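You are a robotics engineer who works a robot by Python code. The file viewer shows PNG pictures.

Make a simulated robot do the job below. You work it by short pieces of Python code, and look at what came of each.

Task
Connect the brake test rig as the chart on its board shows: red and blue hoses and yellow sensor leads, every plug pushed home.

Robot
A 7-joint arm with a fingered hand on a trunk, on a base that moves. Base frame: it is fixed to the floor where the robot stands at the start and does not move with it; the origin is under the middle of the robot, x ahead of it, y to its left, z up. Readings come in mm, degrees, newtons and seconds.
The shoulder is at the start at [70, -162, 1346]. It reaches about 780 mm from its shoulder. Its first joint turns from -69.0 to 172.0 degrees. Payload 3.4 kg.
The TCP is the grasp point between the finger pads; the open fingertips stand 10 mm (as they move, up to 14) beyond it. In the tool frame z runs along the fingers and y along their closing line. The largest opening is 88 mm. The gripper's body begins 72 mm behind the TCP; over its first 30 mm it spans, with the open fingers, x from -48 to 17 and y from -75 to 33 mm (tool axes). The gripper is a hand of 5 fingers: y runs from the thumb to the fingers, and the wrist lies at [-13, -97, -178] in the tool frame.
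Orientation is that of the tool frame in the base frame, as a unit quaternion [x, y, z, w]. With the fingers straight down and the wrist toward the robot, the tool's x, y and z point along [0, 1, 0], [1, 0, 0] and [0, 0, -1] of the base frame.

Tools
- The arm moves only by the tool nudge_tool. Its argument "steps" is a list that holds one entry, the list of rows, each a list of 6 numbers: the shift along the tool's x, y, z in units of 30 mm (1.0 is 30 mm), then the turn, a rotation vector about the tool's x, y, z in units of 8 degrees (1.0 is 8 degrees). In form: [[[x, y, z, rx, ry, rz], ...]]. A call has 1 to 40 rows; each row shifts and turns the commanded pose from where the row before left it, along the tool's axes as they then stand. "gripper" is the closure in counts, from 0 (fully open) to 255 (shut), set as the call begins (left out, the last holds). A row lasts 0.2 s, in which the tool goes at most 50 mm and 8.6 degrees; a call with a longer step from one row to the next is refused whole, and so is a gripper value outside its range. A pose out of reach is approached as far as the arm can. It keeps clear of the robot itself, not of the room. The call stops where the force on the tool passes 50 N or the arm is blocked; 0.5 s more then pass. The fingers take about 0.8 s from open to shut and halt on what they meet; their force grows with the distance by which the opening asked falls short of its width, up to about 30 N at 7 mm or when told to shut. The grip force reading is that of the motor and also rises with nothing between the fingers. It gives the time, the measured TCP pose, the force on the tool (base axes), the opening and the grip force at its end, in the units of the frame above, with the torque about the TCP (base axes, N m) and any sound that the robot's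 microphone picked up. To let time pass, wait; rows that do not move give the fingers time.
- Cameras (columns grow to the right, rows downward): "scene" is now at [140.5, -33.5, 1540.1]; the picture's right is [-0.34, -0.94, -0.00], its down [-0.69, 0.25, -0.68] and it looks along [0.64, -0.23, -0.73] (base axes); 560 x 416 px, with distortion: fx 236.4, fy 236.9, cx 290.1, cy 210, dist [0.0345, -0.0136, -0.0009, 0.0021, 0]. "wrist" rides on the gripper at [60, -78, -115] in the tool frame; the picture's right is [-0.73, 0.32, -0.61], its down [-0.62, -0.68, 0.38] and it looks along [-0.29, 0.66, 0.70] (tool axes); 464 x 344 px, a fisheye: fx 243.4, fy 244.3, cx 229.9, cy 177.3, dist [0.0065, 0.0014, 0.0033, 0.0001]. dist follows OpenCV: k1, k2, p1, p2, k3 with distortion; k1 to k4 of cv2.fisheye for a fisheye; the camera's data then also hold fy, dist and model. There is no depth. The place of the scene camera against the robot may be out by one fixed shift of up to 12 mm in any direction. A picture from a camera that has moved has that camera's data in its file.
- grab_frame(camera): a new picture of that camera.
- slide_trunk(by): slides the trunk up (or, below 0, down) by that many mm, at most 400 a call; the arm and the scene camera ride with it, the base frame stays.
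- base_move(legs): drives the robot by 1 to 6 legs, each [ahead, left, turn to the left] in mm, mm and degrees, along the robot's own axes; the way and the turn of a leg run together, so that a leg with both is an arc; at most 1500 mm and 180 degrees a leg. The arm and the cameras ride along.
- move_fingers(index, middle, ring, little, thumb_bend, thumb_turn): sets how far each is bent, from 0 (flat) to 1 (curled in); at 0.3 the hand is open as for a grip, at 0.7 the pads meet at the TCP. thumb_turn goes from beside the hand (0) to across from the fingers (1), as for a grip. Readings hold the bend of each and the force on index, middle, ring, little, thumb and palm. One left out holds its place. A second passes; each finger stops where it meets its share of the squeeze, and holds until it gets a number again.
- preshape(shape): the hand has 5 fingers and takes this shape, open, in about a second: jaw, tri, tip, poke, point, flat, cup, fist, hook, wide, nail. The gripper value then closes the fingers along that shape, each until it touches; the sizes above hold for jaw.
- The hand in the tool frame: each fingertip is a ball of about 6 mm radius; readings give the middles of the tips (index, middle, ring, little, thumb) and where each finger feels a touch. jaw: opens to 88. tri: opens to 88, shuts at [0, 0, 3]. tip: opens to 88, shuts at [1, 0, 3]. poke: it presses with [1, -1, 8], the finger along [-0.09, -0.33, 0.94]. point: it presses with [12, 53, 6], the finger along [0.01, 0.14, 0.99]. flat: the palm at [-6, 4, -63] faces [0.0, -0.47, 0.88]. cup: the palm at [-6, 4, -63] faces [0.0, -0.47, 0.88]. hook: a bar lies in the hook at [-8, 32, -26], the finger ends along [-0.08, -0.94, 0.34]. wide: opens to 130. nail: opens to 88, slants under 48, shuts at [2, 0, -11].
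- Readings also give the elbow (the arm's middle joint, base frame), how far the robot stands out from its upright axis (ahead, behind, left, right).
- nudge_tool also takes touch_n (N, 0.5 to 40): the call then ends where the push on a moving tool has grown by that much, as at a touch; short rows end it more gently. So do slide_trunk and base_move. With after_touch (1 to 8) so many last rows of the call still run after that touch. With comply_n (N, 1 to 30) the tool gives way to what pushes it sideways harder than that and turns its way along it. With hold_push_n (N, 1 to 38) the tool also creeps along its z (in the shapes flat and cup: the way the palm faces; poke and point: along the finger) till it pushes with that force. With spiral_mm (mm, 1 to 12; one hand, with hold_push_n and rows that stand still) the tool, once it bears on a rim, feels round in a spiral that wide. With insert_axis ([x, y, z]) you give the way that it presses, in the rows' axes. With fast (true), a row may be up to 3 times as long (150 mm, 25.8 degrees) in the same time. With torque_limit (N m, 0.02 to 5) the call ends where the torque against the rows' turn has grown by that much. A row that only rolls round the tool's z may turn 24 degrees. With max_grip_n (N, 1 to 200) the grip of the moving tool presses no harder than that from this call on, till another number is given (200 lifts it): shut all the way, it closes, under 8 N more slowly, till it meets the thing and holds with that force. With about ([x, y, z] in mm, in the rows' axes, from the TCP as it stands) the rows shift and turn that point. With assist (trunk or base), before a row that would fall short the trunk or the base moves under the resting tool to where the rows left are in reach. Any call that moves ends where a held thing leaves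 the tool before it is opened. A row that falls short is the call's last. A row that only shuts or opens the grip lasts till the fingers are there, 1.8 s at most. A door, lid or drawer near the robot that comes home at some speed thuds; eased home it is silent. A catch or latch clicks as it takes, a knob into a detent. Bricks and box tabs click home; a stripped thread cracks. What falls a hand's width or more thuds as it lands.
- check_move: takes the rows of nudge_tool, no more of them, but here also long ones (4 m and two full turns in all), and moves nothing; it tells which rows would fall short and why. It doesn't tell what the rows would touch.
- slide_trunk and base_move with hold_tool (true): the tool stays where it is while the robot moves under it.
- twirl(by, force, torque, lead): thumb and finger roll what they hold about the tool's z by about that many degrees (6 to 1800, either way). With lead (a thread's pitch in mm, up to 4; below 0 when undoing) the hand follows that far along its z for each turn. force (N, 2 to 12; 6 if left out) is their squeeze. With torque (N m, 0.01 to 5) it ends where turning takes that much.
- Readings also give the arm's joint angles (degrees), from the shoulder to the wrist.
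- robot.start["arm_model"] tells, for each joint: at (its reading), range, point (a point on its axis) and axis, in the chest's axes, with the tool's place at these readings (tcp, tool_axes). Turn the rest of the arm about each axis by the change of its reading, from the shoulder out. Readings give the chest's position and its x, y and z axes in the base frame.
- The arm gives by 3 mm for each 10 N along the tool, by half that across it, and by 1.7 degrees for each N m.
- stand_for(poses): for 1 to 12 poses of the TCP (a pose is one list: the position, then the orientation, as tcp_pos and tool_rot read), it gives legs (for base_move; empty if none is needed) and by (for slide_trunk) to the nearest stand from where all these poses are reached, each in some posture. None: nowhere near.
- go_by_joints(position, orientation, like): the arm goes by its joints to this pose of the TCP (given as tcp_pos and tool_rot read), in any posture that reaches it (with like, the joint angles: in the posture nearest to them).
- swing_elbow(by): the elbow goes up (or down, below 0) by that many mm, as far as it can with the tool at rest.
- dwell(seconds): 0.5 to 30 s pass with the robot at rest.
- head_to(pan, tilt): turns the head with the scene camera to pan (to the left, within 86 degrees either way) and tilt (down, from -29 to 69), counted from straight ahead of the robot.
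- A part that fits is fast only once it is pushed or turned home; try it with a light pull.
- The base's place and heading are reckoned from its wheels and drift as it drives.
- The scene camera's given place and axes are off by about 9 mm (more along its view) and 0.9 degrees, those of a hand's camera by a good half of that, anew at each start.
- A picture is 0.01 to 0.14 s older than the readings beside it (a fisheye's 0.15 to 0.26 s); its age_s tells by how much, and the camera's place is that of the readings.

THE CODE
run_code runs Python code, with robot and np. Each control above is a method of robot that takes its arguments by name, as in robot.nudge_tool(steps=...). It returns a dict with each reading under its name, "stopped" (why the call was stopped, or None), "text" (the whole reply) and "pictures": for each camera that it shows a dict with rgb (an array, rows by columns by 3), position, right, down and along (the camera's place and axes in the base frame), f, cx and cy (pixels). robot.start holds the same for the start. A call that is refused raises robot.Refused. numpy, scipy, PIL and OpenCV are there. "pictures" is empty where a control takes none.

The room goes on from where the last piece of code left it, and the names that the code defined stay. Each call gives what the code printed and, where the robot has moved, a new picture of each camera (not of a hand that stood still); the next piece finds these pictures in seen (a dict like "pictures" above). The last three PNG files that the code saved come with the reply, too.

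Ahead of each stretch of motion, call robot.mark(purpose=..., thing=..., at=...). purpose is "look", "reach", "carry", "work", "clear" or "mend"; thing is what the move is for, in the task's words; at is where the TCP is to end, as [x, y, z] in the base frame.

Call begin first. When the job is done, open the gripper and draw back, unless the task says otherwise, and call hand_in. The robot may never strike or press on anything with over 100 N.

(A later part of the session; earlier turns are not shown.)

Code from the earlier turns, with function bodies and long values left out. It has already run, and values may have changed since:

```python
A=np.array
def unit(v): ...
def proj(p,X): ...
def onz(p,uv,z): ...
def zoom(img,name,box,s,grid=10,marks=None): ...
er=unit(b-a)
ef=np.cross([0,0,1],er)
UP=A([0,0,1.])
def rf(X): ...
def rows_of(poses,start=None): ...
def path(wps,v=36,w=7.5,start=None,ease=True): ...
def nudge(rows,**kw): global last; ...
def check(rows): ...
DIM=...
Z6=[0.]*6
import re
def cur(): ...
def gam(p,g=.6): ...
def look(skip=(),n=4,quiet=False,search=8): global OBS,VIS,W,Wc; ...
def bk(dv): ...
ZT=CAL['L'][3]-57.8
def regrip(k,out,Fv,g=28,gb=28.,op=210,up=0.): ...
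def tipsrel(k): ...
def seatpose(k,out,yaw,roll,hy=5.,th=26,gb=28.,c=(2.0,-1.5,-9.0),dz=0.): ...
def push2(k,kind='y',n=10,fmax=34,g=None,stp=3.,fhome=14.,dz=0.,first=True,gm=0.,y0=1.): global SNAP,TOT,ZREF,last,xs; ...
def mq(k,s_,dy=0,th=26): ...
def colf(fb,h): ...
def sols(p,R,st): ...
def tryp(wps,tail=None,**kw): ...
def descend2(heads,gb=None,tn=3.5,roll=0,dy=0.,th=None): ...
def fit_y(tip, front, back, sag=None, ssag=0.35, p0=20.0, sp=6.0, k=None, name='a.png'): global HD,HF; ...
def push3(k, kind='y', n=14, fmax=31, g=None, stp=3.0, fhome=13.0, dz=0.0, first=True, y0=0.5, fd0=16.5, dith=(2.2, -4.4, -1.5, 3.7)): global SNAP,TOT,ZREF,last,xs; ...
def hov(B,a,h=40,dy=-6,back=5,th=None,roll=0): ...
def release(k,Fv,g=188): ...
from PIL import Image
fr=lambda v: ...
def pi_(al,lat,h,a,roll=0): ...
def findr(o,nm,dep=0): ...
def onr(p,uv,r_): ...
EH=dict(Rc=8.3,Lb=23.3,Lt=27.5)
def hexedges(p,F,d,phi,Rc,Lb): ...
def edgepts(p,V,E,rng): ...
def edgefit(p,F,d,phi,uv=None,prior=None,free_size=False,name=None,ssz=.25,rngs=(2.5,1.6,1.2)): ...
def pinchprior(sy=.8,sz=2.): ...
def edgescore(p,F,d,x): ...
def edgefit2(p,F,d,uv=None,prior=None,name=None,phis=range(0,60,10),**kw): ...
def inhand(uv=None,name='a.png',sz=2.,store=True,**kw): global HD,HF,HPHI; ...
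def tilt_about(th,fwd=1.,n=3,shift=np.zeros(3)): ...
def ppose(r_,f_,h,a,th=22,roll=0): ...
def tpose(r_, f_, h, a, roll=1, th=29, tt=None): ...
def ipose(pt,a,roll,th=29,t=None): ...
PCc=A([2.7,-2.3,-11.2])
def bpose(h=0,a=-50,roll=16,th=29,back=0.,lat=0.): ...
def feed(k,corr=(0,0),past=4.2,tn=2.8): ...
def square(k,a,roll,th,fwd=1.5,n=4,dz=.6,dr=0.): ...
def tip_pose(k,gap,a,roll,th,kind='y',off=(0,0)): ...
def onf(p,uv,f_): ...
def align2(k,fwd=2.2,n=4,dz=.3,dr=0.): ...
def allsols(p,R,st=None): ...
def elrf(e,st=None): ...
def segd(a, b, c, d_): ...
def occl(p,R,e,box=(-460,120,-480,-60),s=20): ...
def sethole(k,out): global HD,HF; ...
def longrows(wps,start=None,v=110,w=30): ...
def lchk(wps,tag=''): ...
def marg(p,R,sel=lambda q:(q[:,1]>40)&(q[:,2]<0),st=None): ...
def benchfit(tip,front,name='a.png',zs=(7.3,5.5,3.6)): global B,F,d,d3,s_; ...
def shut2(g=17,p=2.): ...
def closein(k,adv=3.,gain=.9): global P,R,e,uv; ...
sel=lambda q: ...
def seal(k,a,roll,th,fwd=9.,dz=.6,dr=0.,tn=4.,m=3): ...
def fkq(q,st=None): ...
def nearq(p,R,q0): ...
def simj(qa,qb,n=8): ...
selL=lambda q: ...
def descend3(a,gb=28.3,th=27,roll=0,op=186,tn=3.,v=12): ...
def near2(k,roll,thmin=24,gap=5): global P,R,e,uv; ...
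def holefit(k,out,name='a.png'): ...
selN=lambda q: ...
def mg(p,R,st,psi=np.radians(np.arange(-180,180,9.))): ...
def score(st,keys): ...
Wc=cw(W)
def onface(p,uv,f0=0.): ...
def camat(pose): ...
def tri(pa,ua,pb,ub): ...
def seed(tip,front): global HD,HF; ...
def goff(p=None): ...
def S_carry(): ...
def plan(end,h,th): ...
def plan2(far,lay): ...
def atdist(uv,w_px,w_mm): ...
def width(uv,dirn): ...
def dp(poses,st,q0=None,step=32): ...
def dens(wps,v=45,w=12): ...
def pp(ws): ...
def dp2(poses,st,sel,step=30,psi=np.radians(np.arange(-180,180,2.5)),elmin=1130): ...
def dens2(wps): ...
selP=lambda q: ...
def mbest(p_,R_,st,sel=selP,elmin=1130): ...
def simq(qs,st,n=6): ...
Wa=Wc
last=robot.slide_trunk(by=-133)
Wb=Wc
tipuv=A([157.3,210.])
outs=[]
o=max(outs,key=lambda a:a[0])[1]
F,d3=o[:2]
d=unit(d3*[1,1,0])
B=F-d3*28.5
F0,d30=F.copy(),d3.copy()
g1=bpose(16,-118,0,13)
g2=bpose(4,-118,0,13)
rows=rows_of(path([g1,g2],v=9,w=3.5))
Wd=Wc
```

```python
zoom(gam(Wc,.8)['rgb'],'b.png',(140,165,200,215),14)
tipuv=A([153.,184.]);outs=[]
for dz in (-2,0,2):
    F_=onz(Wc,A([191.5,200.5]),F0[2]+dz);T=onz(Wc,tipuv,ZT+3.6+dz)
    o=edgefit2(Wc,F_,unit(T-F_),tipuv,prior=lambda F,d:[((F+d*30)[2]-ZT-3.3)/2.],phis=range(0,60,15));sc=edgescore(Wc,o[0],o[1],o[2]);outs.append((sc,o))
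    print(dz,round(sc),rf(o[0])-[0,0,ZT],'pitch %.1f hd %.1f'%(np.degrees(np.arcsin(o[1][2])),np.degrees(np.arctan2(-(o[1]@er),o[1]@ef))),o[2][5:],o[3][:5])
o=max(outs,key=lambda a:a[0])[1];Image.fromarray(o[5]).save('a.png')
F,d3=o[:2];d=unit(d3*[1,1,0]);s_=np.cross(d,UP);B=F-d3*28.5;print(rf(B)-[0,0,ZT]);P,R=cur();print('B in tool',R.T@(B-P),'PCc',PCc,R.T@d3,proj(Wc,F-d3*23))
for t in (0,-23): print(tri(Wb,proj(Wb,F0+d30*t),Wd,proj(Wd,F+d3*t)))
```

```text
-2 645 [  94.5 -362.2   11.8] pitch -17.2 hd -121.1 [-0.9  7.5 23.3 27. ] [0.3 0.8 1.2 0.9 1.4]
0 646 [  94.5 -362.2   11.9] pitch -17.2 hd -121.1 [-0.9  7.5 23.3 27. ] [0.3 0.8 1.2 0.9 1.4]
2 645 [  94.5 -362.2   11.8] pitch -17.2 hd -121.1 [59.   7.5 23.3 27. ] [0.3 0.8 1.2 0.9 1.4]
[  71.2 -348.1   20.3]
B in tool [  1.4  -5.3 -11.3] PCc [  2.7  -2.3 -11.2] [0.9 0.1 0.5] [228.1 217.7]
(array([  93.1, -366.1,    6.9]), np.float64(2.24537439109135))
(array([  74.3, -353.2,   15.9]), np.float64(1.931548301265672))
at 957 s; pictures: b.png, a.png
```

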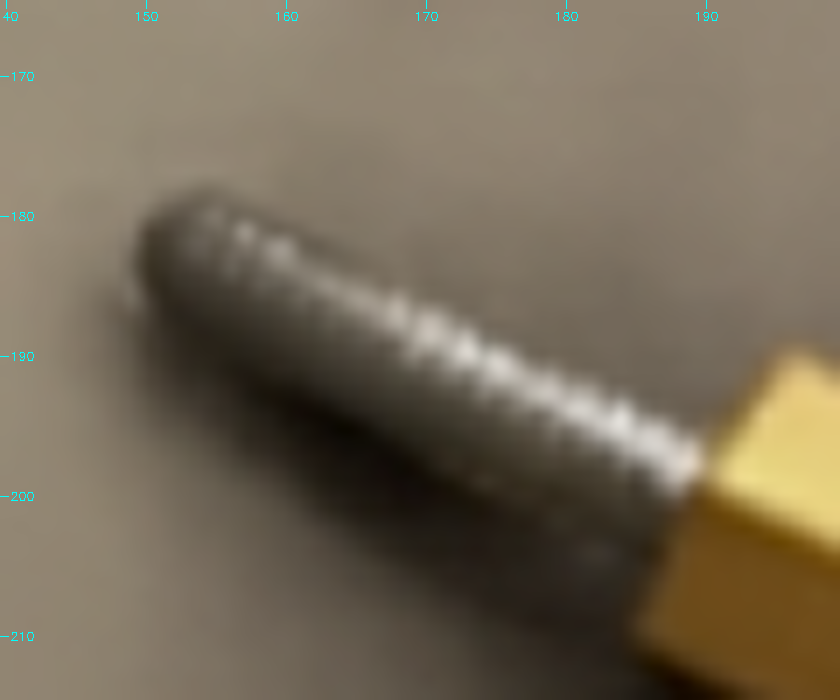

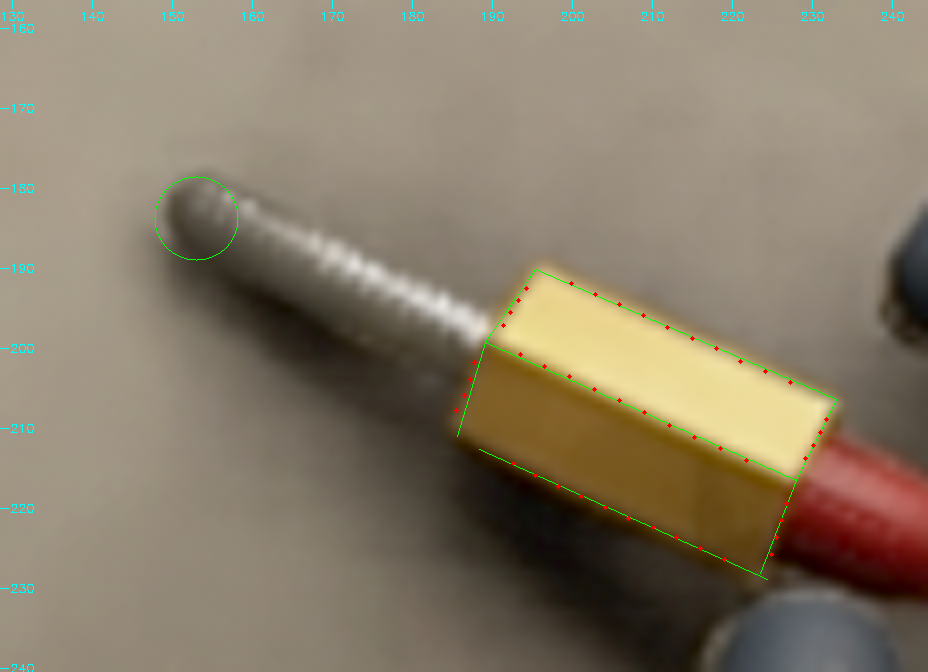

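```python
print(EH)
oa=edgefit2(Wa,onz(Wa,A([166.2,270.2]),ZT+11),d3,A([151.4,258.8]),prior=lambda F,d:[((F+d*27)[2]-ZT-3.3)/.6],phis=(0,));Image.fromarray(oa[5]).save('a.png')
ob=edgefit2(Wb,F0,d30,A([158.3,210.6]),prior=lambda F,d:[((F+d*27)[2]-ZT-3.3)/.6],phis=(0,))
od=edgefit2(Wd,F,d3,A([154.,183.6]),prior=lambda F,d:[((F+d*27)[2]-ZT-3.3)/.6],phis=(0,));Image.fromarray(od[5]).save('b.png')
Ns=[]
for w_,o in ((Wa,oa),(Wb,ob),(Wd,od)):
    F_,d_=o[:2];print(rf(F_+d_*27)-[0,0,ZT],rf(F_-d_*28.5)-[0,0,ZT],'pitch %.1f hd %.1f'%(np.degrees(np.arcsin(d_[2])),np.degrees(np.arctan2(-(d_@er),d_@ef))),o[2][5:],o[3][:5])
    Ns.append(unit(np.cross(d_,F_-w_['position'])))
for i,j in ((0,1),(0,2),(1,2)):
    e=unit(np.cross(Ns[i],Ns[j]));e*=np.sign(e@d3);print(i,j,'angle %.1f'%np.degrees(np.arccos(abs(Ns[i]@Ns[j]))),'pitch %.1f hd %.1f'%(np.degrees(np.arcsin(e[2])),np.degrees(np.arctan2(-(e@er),e@ef))))
print(proj(Wd,P+R@PCc+d3*5.5))
```

```text
{'Rc': 7.7, 'Lb': 23.3, 'Lt': 27.0}
[ 115.7 -379.3    3.3] [  70.5 -350.7   18. ] pitch -15.4 hd -122.4 [-9.1  7.6 23.4 27. ] [0.7 0.3 1.  1.1 2.1]
[ 115.8 -378.8    3.8] [  70.  -351.    18.1] pitch -15.0 hd -121.2 [-3.4  7.8 23.5 27. ] [0.5 0.5 1.  0.8 1.3]
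[ 116.  -376.     3.4] [  71.4 -347.9   20.5] pitch -18.0 hd -122.3 [-0.6  7.5 23.4 27. ] [0.3 0.5 0.8 0.8 1.1]
0 1 angle 11.8 pitch -19.3 hd -123.5
0 2 angle 19.1 pitch -20.0 hd -123.7
1 2 angle 7.4 pitch -20.9 hd -124.4
[228.  212.3]
at 957 s; pictures: a.png, b.png
```

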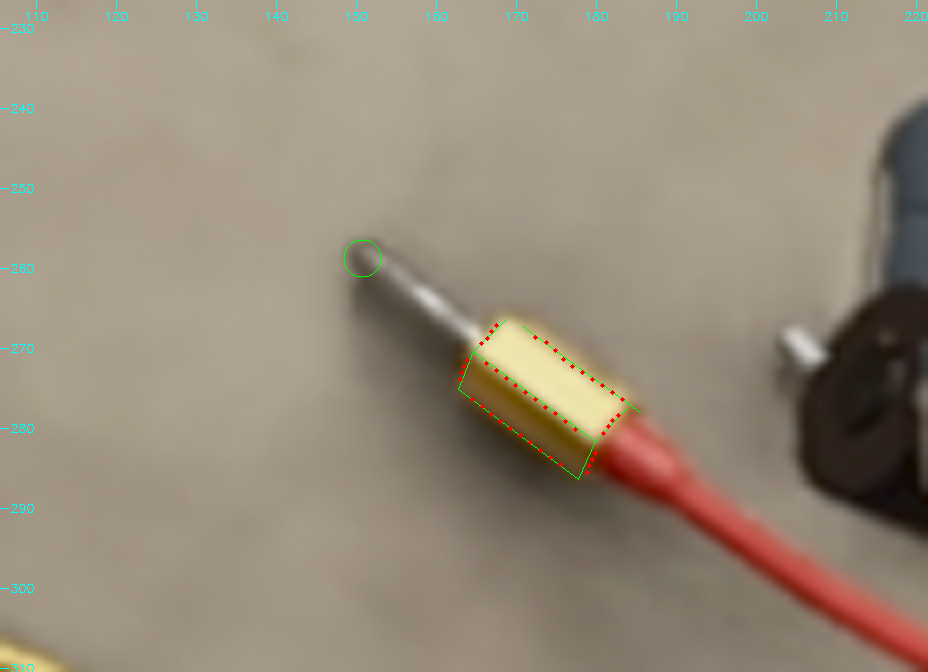

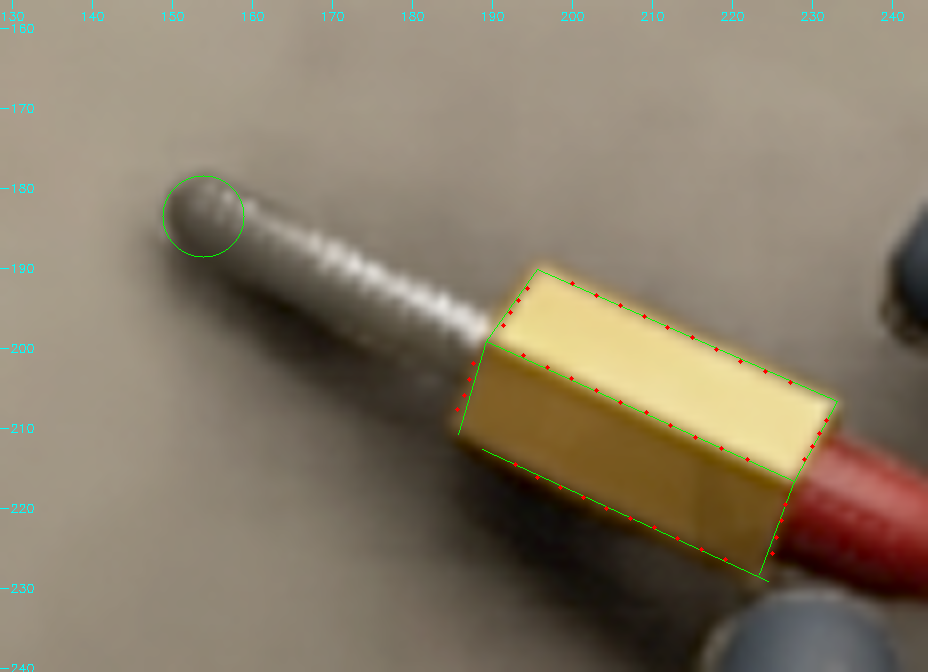

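```python
F,d3=od[:2];d=unit(d3*[1,1,0]);s_=np.cross(d,UP);B=F-d3*28.5
g=bpose(.8,-121.5,0,9.5,0.,-1.8)
nudge(rows_of(path([g],v=3,w=2.5,ease=False)),touch_n=3)
def refit(tipuv,name='a.png',sz=1.):
    global F,d3,d,s_,B
    look(quiet=True)
    o=edgefit2(Wc,F,d3,None if tipuv is None else A(tipuv,float),prior=lambda F_,d_:[((F_+d_*27)[2]-ZT-3.4)/sz,(d_[2]-np.sin(np.radians(-18.5)))/.02],phis=(0,));Image.fromarray(o[5]).save(name)
    F,d3=o[:2];d=unit(d3*[1,1,0]);s_=np.cross(d,UP);B=F-d3*28.5;P,R=cur();e=R.T@d3
    print('B',rf(B)-[0,0,ZT],'in tool',R.T@(B-P),'pitch %.1f yaw %.1f'%(np.degrees(np.arctan2(e[2],e[0])),np.degrees(np.arcsin(e[1]))),'rear uv',proj(Wc,F-d3*23),'tip uv',proj(Wc,F+d3*27),o[2][5:])
look(quiet=True)
zoom(gam(Wc,.8)['rgb'],'b.png',(140,150,280,250),7,marks=[proj(Wc,F+d3*t) for t in (27,0,-23,-28.5)]);print(proj(Wc,F-d3*23),proj(Wc,F+d3*27))
```

```text
t 957.9 tcp [  70.  -349.1  891.2] F [-0.7 -0.5  0.4] w 24.8 ff [0.0, 0.0, 0.0, 0.0, 0.0, 0.0] tips [2.3, 17.5, -11.3] [1.5, -19.0, -10.3] q [128, 95, 114, 65, 14, 59, -22] el [ -74. -281. 1273.] zc 1317.5 | None ["joints allow a turn about the tool's z of: [190.0, -130.0]"]
[228.  212.5] [152.1 178.3]
at 958 s; pictures: scene, wrist, b.png
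```

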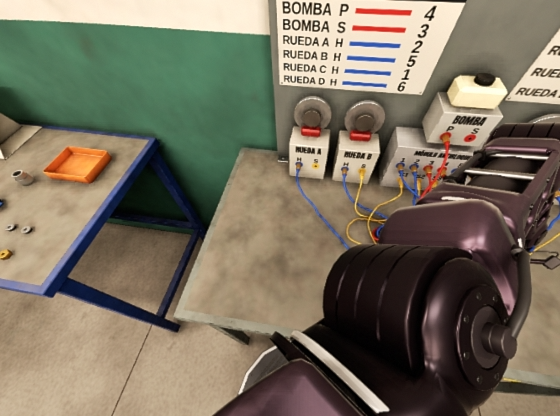

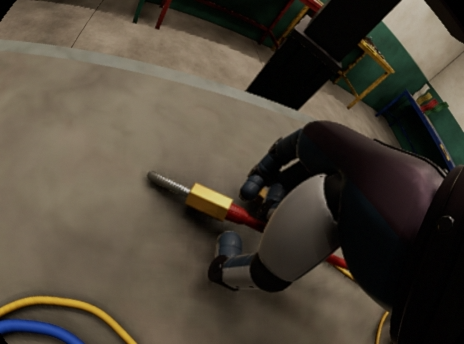

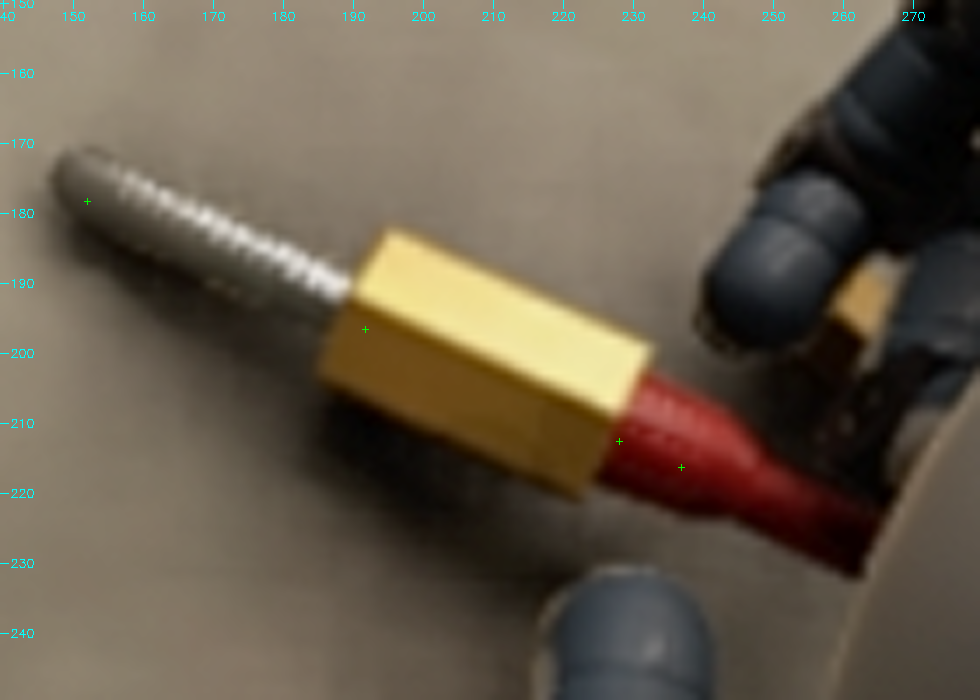

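```python
F=onz(Wc,A([191.,193.5]),F[2]);refit((151.6,175.8))
```

```text
B [  72.  -349.2   21.3] in tool [  3.5  -1.  -10.9] pitch 27.4 yaw 1.0 rear uv [227.4 209.8] tip uv [151.7 175.7] [-0.3  7.5 23.4 27. ]
at 958 s; pictures: a.png
```

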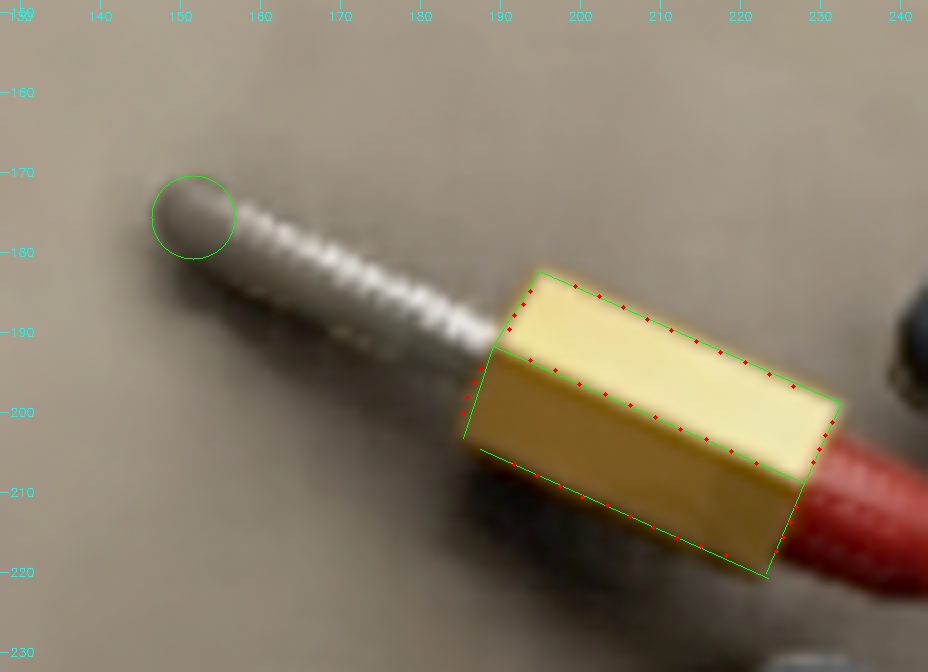

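```python
P,R=cur();nudge(rows_of([(P+d3*1.7,R)]))
look(quiet=True)
zoom(gam(Wc,.8)['rgb'],'b.png',(140,150,280,250),7,marks=[proj(Wc,F+d3*t) for t in (27,0,-23,-28.5)]);print(proj(Wc,F-d3*23),proj(Wc,F+d3*27))
refit(None)
```

```text
t 958.4 tcp [  70.7 -349.4  890.4] F [-0.2 -0.1  0. ] w 24.8 ff [0.0, 0.0, 0.1, 0.0, 0.1, 0.0] tips [2.3, 17.5, -11.3] [1.5, -19.0, -10.3] q [128, 96, 114, 65, 14, 59, -22] el [ -75. -283. 1271.] zc 1317.5 | None ["joints allow a turn about the tool's z of: [190.0, -130.0]"]
[229.2 211.3] [153.5 177.3]
B [  72.5 -350.3   21.2] in tool [  3.1  -0.4 -10.8] pitch 27.7 yaw 1.1 rear uv [228.1 209.5] tip uv [152.7 175.7] [-0.2  7.5 23.4 27. ]
at 958 s; pictures: scene, wrist, b.png, a.png
```

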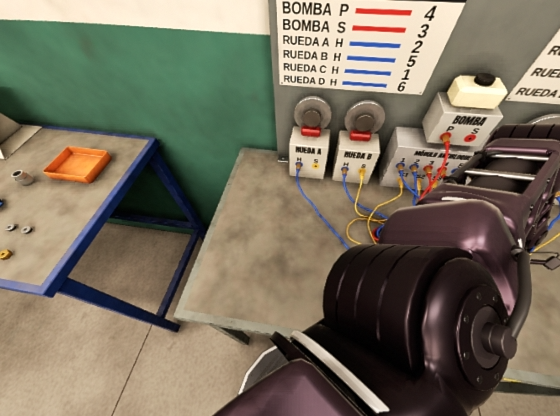

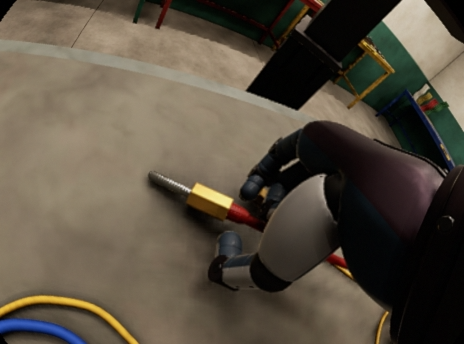

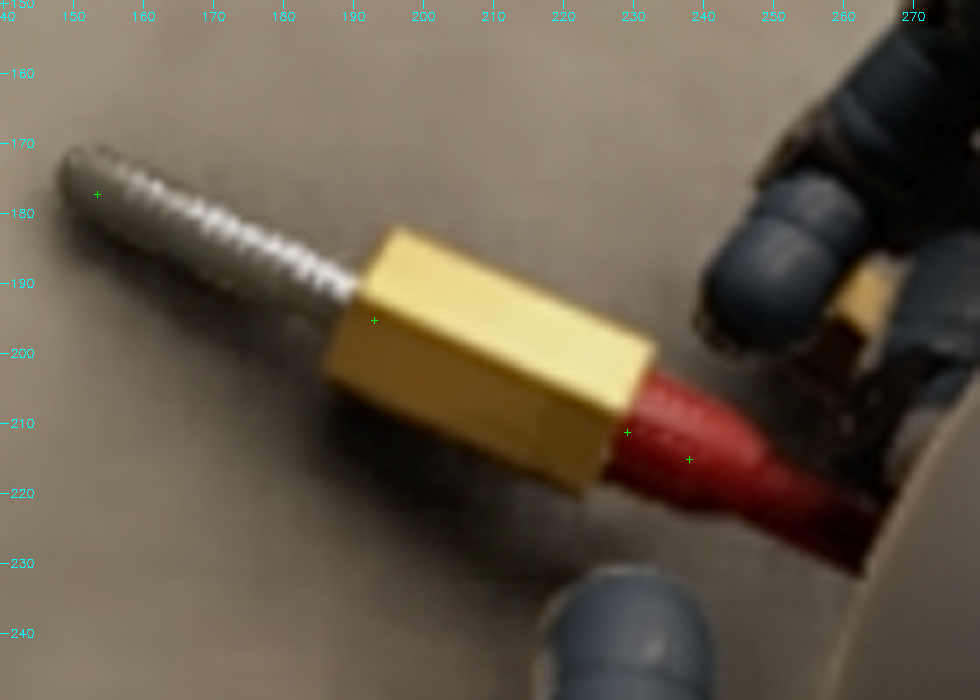

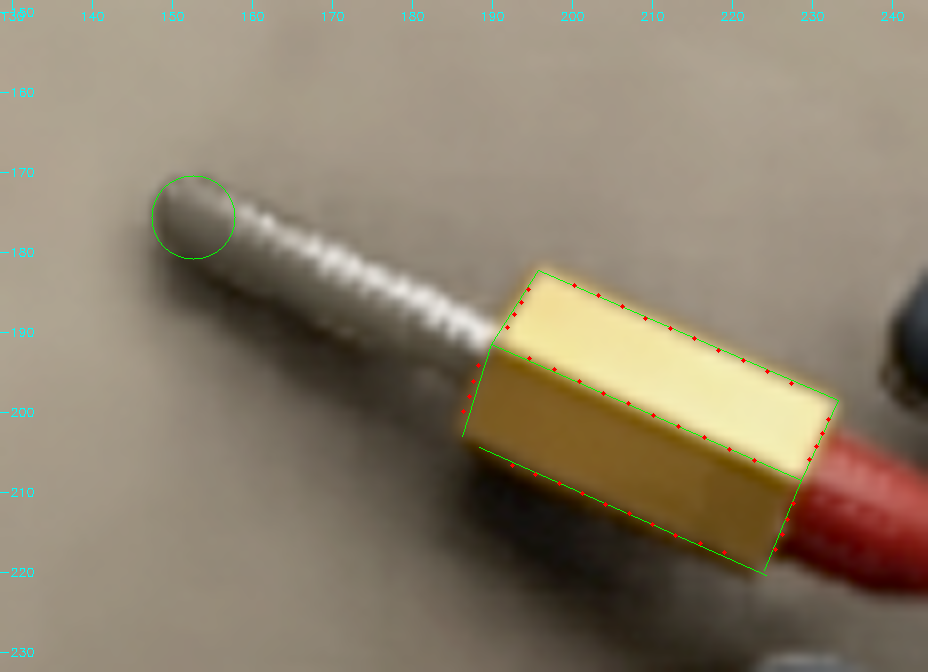

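```python
P,R=cur();nudge(rows_of([(P+d*1.4+UP*.2,R)]))
refit(None,'b.png')
u_=proj(Wc,F-d3*23)
if 229.3<u_[0]<233 and 205<u_[1]<212:
    nudge([Z6]*6,gripper=255,max_grip_n=17);goff();print(re.search(r'touch: .*',last['text']).group(0),last['grasp_force'])
    look(quiet=True);zoom(gam(Wc,.8)['rgb'],'a.png',(140,150,280,250),7)
```

```text
t 959.1 tcp [  72.9 -349.3  889.5] F [ 0.   0.4 -1. ] w 24.8 ff [0.0, 0.0, 0.0, 0.0, 0.0, 0.0] tips [2.3, 17.5, -11.3] [1.5, -19.0, -10.3] q [128, 96, 114, 65, 14, 59, -22] el [ -75. -281. 1270.] zc 1317.5 | None ["joints allow a turn about the tool's z of: [190.0, -130.0]"]
B [  71.7 -349.1   20.9] in tool [  0.8   0.1 -11.7] pitch 27.6 yaw 1.4 rear uv [232.3 210.7] tip uv [156.9 176.5] [ 0.2  7.5 23.3 27. ]
t 961.7 tcp [  73.3 -349.6  889.6] F [-0.4  0.8 -0.8] w 3.1 ff [16.5, 0.0, 0.1, 0.0, 16.3, 0.0] tips [3.3, 4.0, -9.8] [1.8, -14.9, -10.0] q [128, 96, 114, 65, 14, 59, -22] el [ -75. -281. 1270.] zc 1317.5 | None ['mean force: [0.05, 0.19, 0.09]', 'touch: [[6.3, 2.3, -3.9], -, -, -, [6.7, -13.1, -3.7]]', "joints allow a turn about the tool's z of: [190.0, -130.0]"]
contact toward palm: index -5.3 thumb -5.4
touch: [[6.3, 2.3, -3.9], -, -, -, [6.7, -13.1, -3.7]] 16.7
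at 962 s; pictures: scene, wrist, b.png, a.png
```

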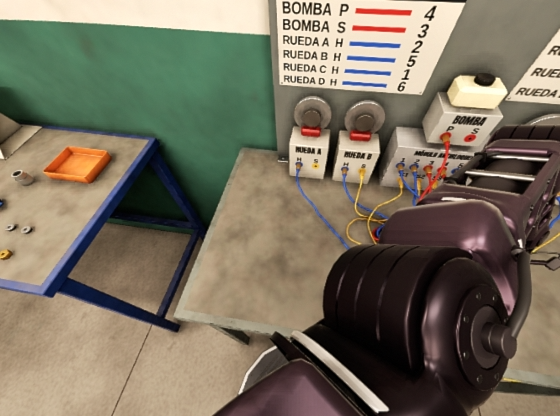

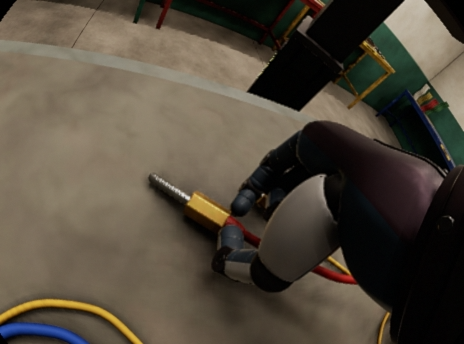

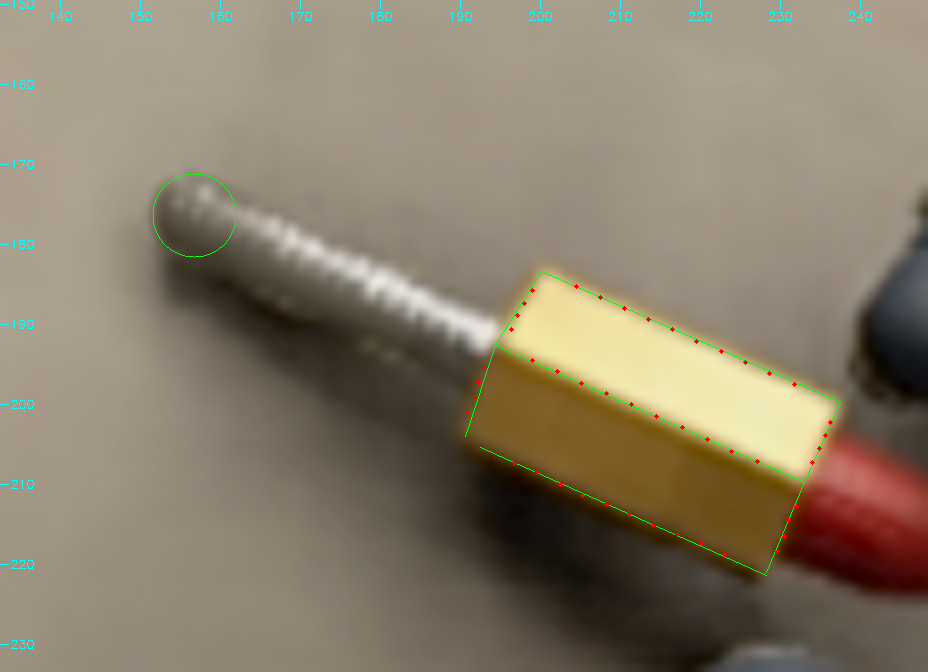

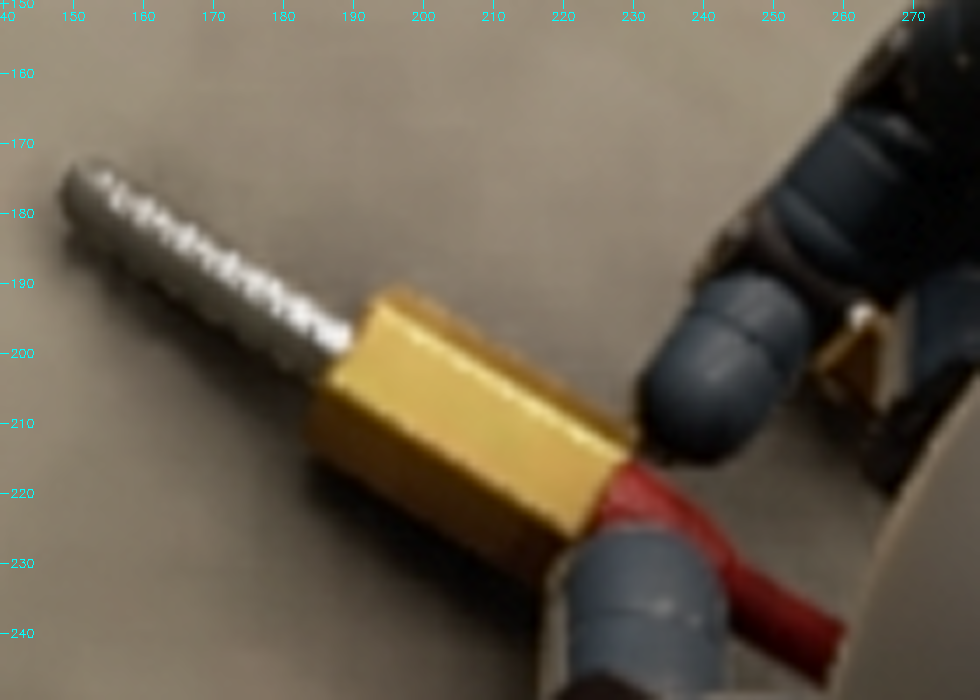

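```python
P,R=cur();outs=[]
for zf in (8,10,12):
    T=onz(Wc,A([152.5,177.5]),ZT+3.4);F_=onz(Wc,A([190.,202.]),ZT+zf)
    o=edgefit2(Wc,F_,unit(T-F_),A([152.5,177.5]),prior=lambda F,d:[((F+d*27)[2]-ZT-3.4)/3],phis=range(0,60,10));sc=edgescore(Wc,o[0],o[1],o[2]);outs.append((sc,o))
    F_,d_=o[:2];e=R.T@d_
    print(zf,round(sc),'tip',rf(F_+d_*27)-[0,0,ZT],'B',rf(F_-d_*28.5)-[0,0,ZT],'in tool',R.T@(F_-d_*28.5-P),'rear',R.T@(F_-d_*23-P),'pitch %.1f yaw %.1f'%(np.degrees(np.arctan2(e[2],e[0])),np.degrees(np.arcsin(e[1]))),o[2][5:])
o=max(outs,key=lambda a:a[0])[1];Image.fromarray(o[5]).save('a.png')
```

```text
8 614 tip [ 119.  -377.2    2.5] B [  75.9 -343.6   12.5] in tool [-0.2 -6.8 -3.3] rear [ 4.9 -6.2 -1.5] pitch 19.7 yaw 6.5 [11.9  7.3 23.3 27. ]
10 781 tip [ 119.  -377.1    3. ] B [  76.  -343.8   14.2] in tool [ 0.2 -6.6 -5. ] rear [ 5.3 -6.  -3.1] pitch 21.0 yaw 6.3 [17.6  7.9 23.3 27. ]
12 781 tip [ 119.  -377.1    3. ] B [  76.  -343.8   14.2] in tool [ 0.2 -6.6 -5. ] rear [ 5.3 -6.  -3. ] pitch 20.9 yaw 6.2 [17.5  7.9 23.3 27. ]
at 962 s; pictures: a.png
```

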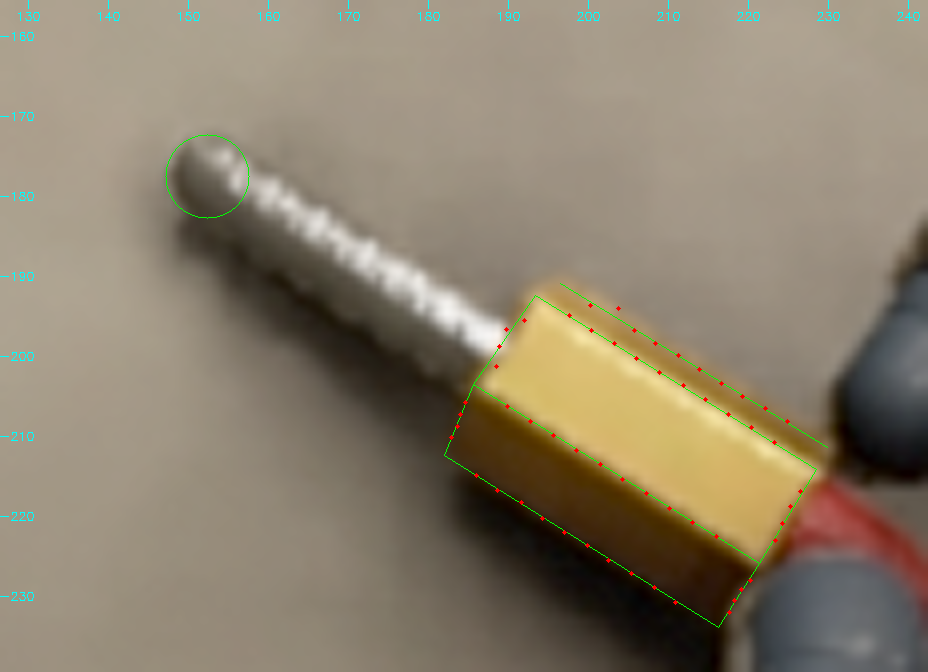

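```python
F,d3=o[:2];Fn,dn=F.copy(),d3.copy()
robot.mark(purpose='mend',thing='red hose plug for BOMBA S',at=(cur()[0]-UP*5).tolist())
nudge([Z6],gripper=192)
look(quiet=True);zoom(gam(Wc,.8)['rgb'],'b.png',(140,150,280,250),7,marks=[proj(Wc,F+d3*t) for t in (27,0,-23,-28.5)]);
```

```text
t 963.1 tcp [  73.3 -349.6  889.5] F [ 0.5  0.1 -0.8] w 22.7 ff [0.0, 0.0, 0.0, 0.0, 0.1, 0.1] tips [2.3, 16.5, -11.2] [0.8, -17.6, -10.7] q [128, 96, 114, 65, 14, 59, -22] el [ -75. -281. 1270.] zc 1317.5 | None ['mean force: [-0.04, 0.14, 0.09]', "joints allow a turn about the tool's z of: [190.0, -130.0]"]
at 963 s; pictures: scene, wrist, b.png
```

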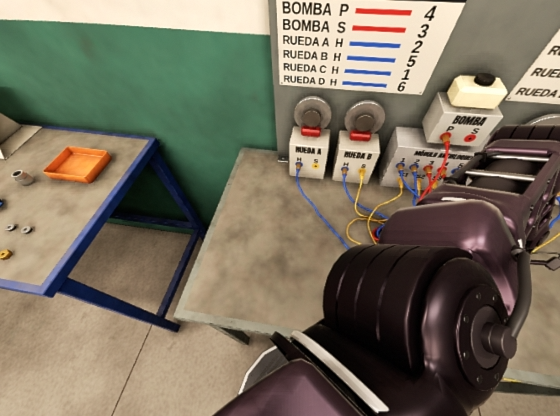

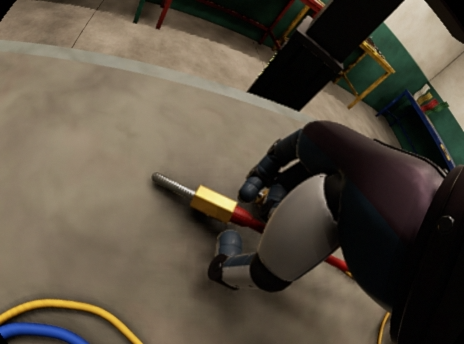

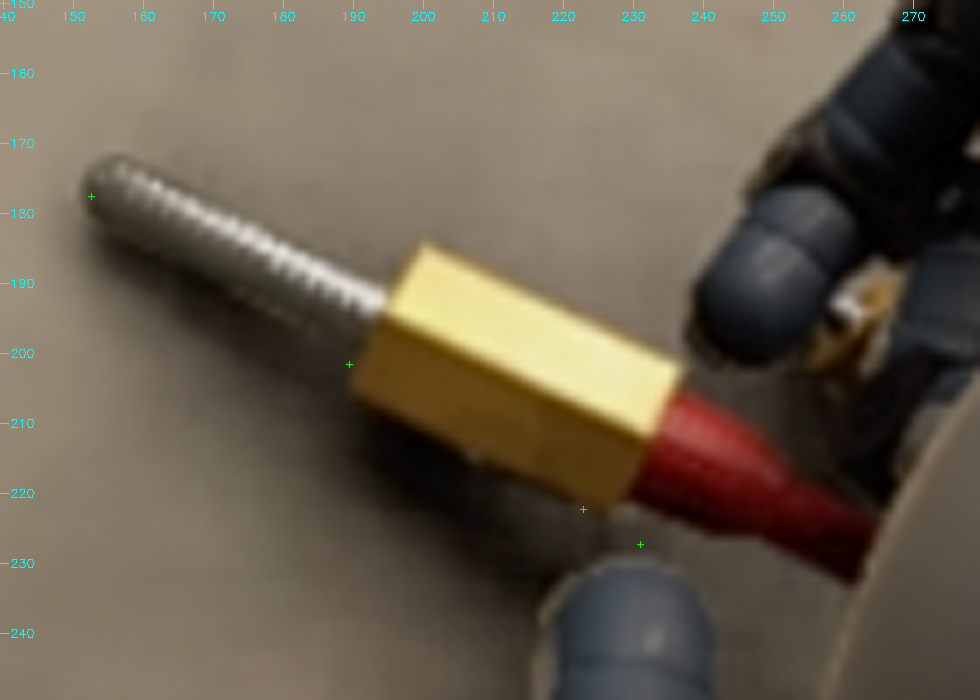

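```python
F=onz(Wc,A([195.5,195.]),ZT+12);d3=od[1].copy();refit((156.,176.6))
def bshift(inw=.9,back=0.,y=-1.3):
    P,R=cur();e=R.T@d3;p=np.arctan2(e[2],e[0]);u=A([np.sin(p),0,-np.cos(p)]);ax=A([np.cos(p),0,np.sin(p)])
    tgt=PCc+u*inw+ax*back;tgt[1]=y;dl=R.T@(B-P)-tgt;print('shift: along %.1f y %.1f up %.1f'%(dl@ax,dl[1],dl@u));return R@dl
dv=bshift();P,R=cur();nudge(rows_of([(P+dv*1.15,R)]))
refit(None);bshift();
```

```text
B [  72.3 -348.5   20. ] in tool [  0.4  -0.8 -10.9] pitch 26.0 yaw 1.5 rear uv [231.5 212.6] tip uv [156.1 176.8] [ 0.4  7.6 23.3 27. ]
shift: along -1.9 y 0.5 up -2.2
t 963.6 tcp [  70.2 -349.6  889. ] F [ 0.4  0.7 -0.7] w 22.3 ff [0.1, 0.0, 0.1, 0.0, 0.0, 0.1] tips [2.3, 16.5, -11.2] [1.9, -17.7, -10.7] q [129, 96, 114, 65, 14, 58, -21] el [ -75. -281. 1270.] zc 1317.5 | None ["joints allow a turn about the tool's z of: [190.0, -130.0]"]
B [  71.4 -347.4   20.6] in tool [  1.9  -2.2 -12.6] pitch 27.5 yaw 2.3 rear uv [230.6 212.2] tip uv [154.8 176.4] [ 0.5  7.5 23.3 27. ]
shift: along -1.4 y -0.9 up -0.0
at 964 s; pictures: scene, wrist, a.png
```

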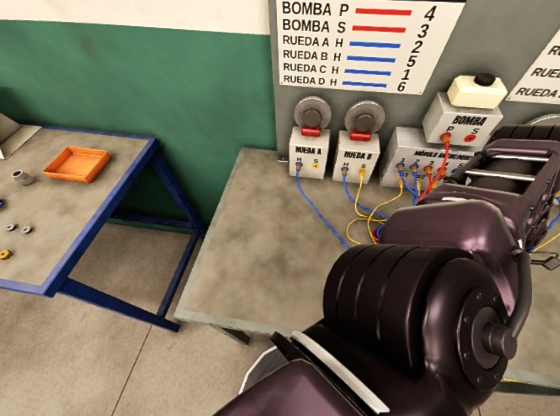

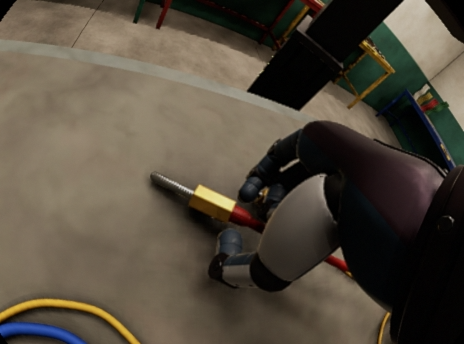

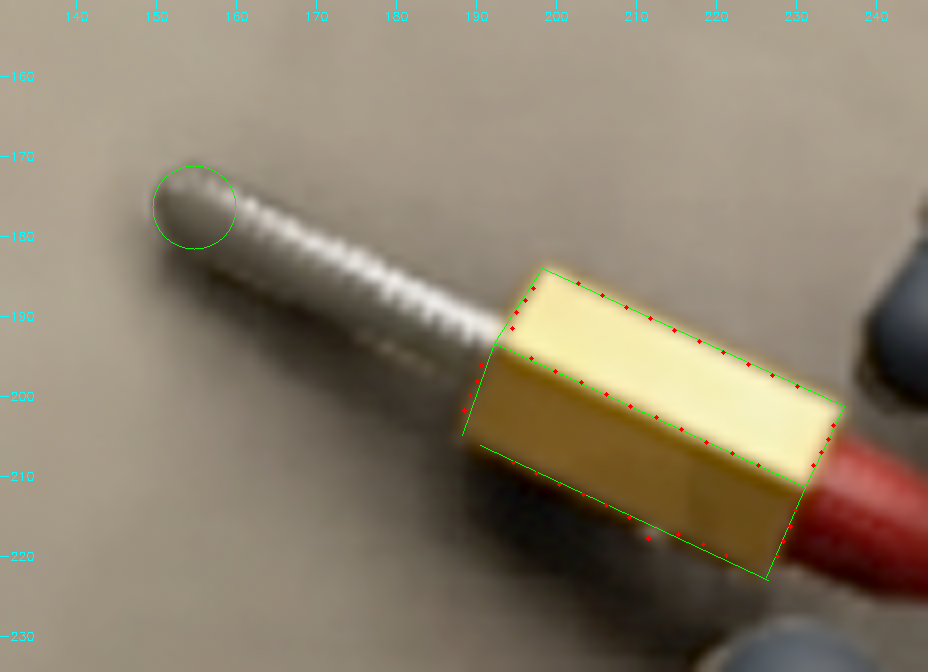

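```python
dv=bshift(1.3,0.,-.9);P,R=cur();nudge(rows_of([(P+dv,R)]))
refit(None,'b.png');bshift()
u_=proj(Wc,F-d3*23)
if 227.5<u_[0]<230.3 and 205<u_[1]<211:
    nudge([Z6]*6,gripper=255,max_grip_n=17);goff(27);print(re.search(r'touch: .*',last['text']).group(0),last['grasp_force'])
    look(quiet=True);zoom(gam(Wc,.8)['rgb'],'a.png',(140,150,280,250),7)
```

```text
shift: along -1.4 y -1.3 up -0.4
t 964.2 tcp [  69.3 -347.2  888. ] F [-0.  -1.  -0.7] w 22.3 ff [0.0, 0.0, 0.0, 0.0, 0.1, 0.0] tips [2.3, 16.5, -11.2] [1.9, -17.7, -10.7] q [129, 96, 114, 65, 13, 59, -21] el [ -75. -281. 1270.] zc 1317.5 | None ["joints allow a turn about the tool's z of: [190.0, -130.0]"]
B [  72.  -348.    20.8] in tool [  5.   -0.8 -12.8] pitch 27.4 yaw 2.0 rear uv [227.7 207. ] tip uv [151.9 171.6] [ 0.6  7.5 23.4 27. ]
shift: along 1.3 y 0.5 up 1.6
t 966.8 tcp [  69.3 -347.2  888.1] F [-0.   1.4  0.4] w 2.6 ff [13.9, 0.1, 0.1, 0.0, 12.6, 0.0] tips [2.7, 6.5, -10.3] [2.4, -10.0, -10.6] q [129, 96, 114, 65, 13, 59, -21] el [ -75. -281. 1270.] zc 1317.5 | None ['mean force: [-0.12, 0.05, 0.2]', 'touch: [[3.4, 2.6, -9.4], -, -, -, [2.9, -6.9, -11.4]]', "joints allow a turn about the tool's z of: [190.0, -130.0]"]
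contact toward palm: index -0.5 thumb 0.9
touch: [[3.4, 2.6, -9.4], -, -, -, [2.9, -6.9, -11.4]] 16.8
at 967 s; pictures: scene, wrist, b.png, a.png
```

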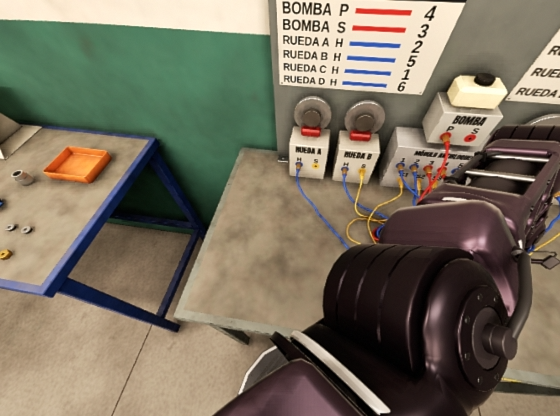

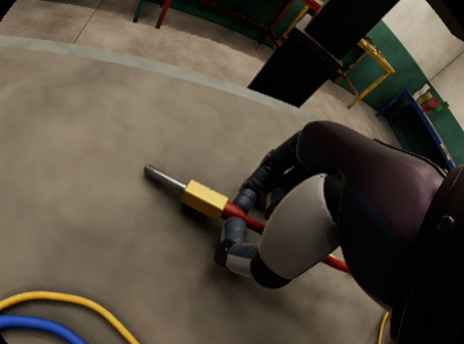

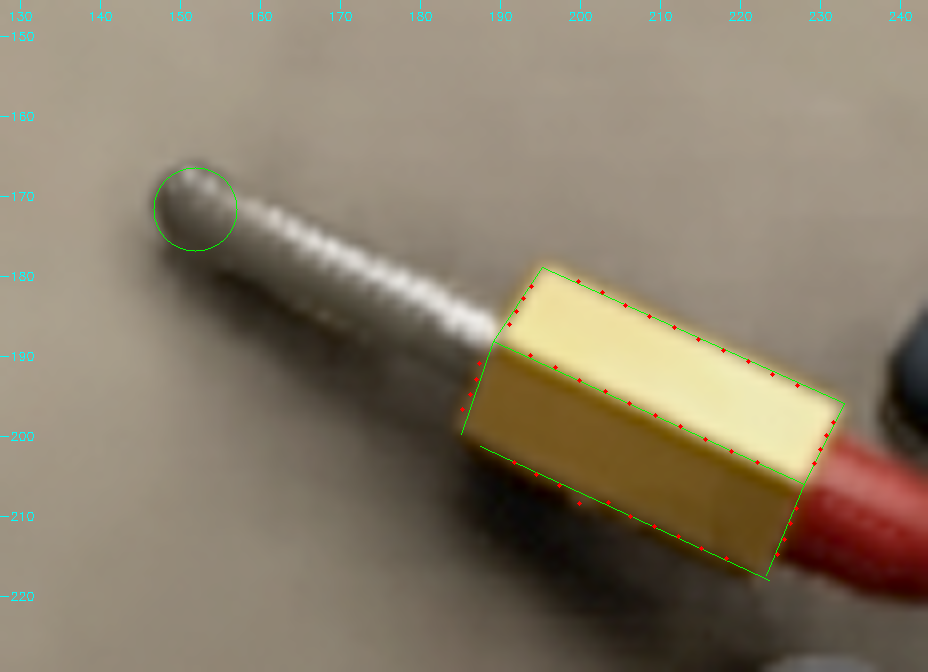

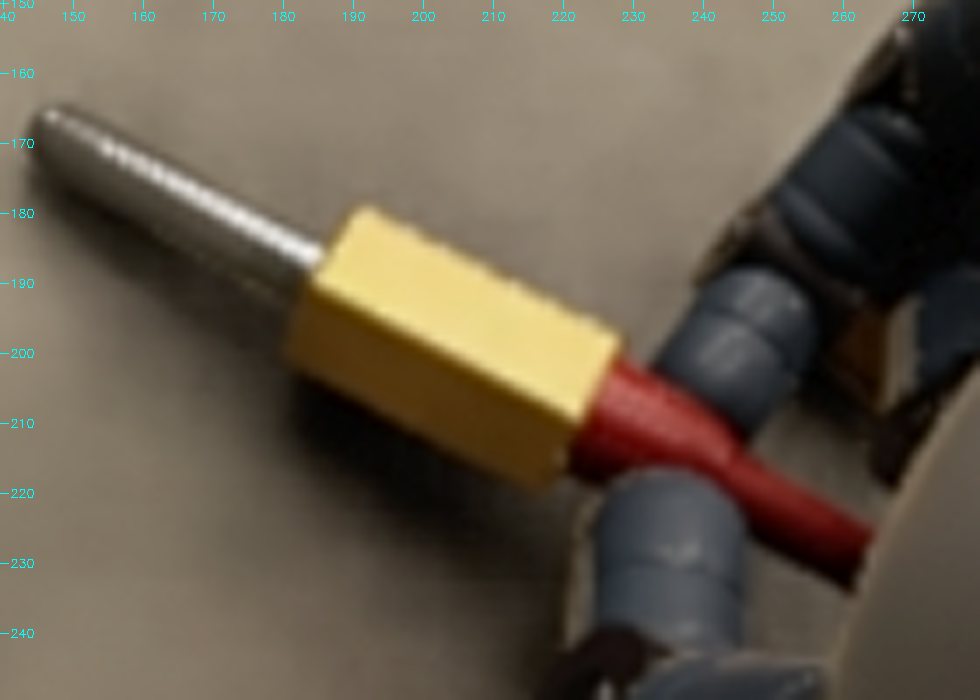

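```python
Fk,dk=F.copy(),d3.copy();up3=np.cross(s_,d3)
P,R=cur();dv=d3*1.8+up3*2.1
nudge([Z6,bk(dv*.5),bk(dv*.5)],gripper=196)
F=onz(Wc,A([193.5,194.]),ZT+12.3);refit(None,'b.png');bshift(0.3,0,-1);
zoom(gam(Wc,.8)['rgb'],'a.png',(140,150,280,250),7);
```

```text
t 968.4 tcp [  70.8 -348.5  890. ] F [-0.7 -0.3 -0.2] w 21.7 ff [0.0, 0.0, 0.1, 0.0, 0.0, 0.0] tips [2.2, 16.3, -10.5] [1.6, -17.1, -11.1] q [128, 96, 114, 65, 14, 59, -22] el [ -75. -281. 1270.] zc 1317.5 | None ["joints allow a turn about the tool's z of: [190.0, -130.0]"]
B [  70.7 -345.2   22.7] in tool [ -0.2  -2.3 -13.3] pitch 28.3 yaw 0.6 rear uv [233.9 214.5] tip uv [156.5 181.1] [ 5.   7.7 23.4 27. ]
shift: along -3.6 y -1.3 up 0.1
at 968 s; pictures: scene, wrist, b.png, a.png
```

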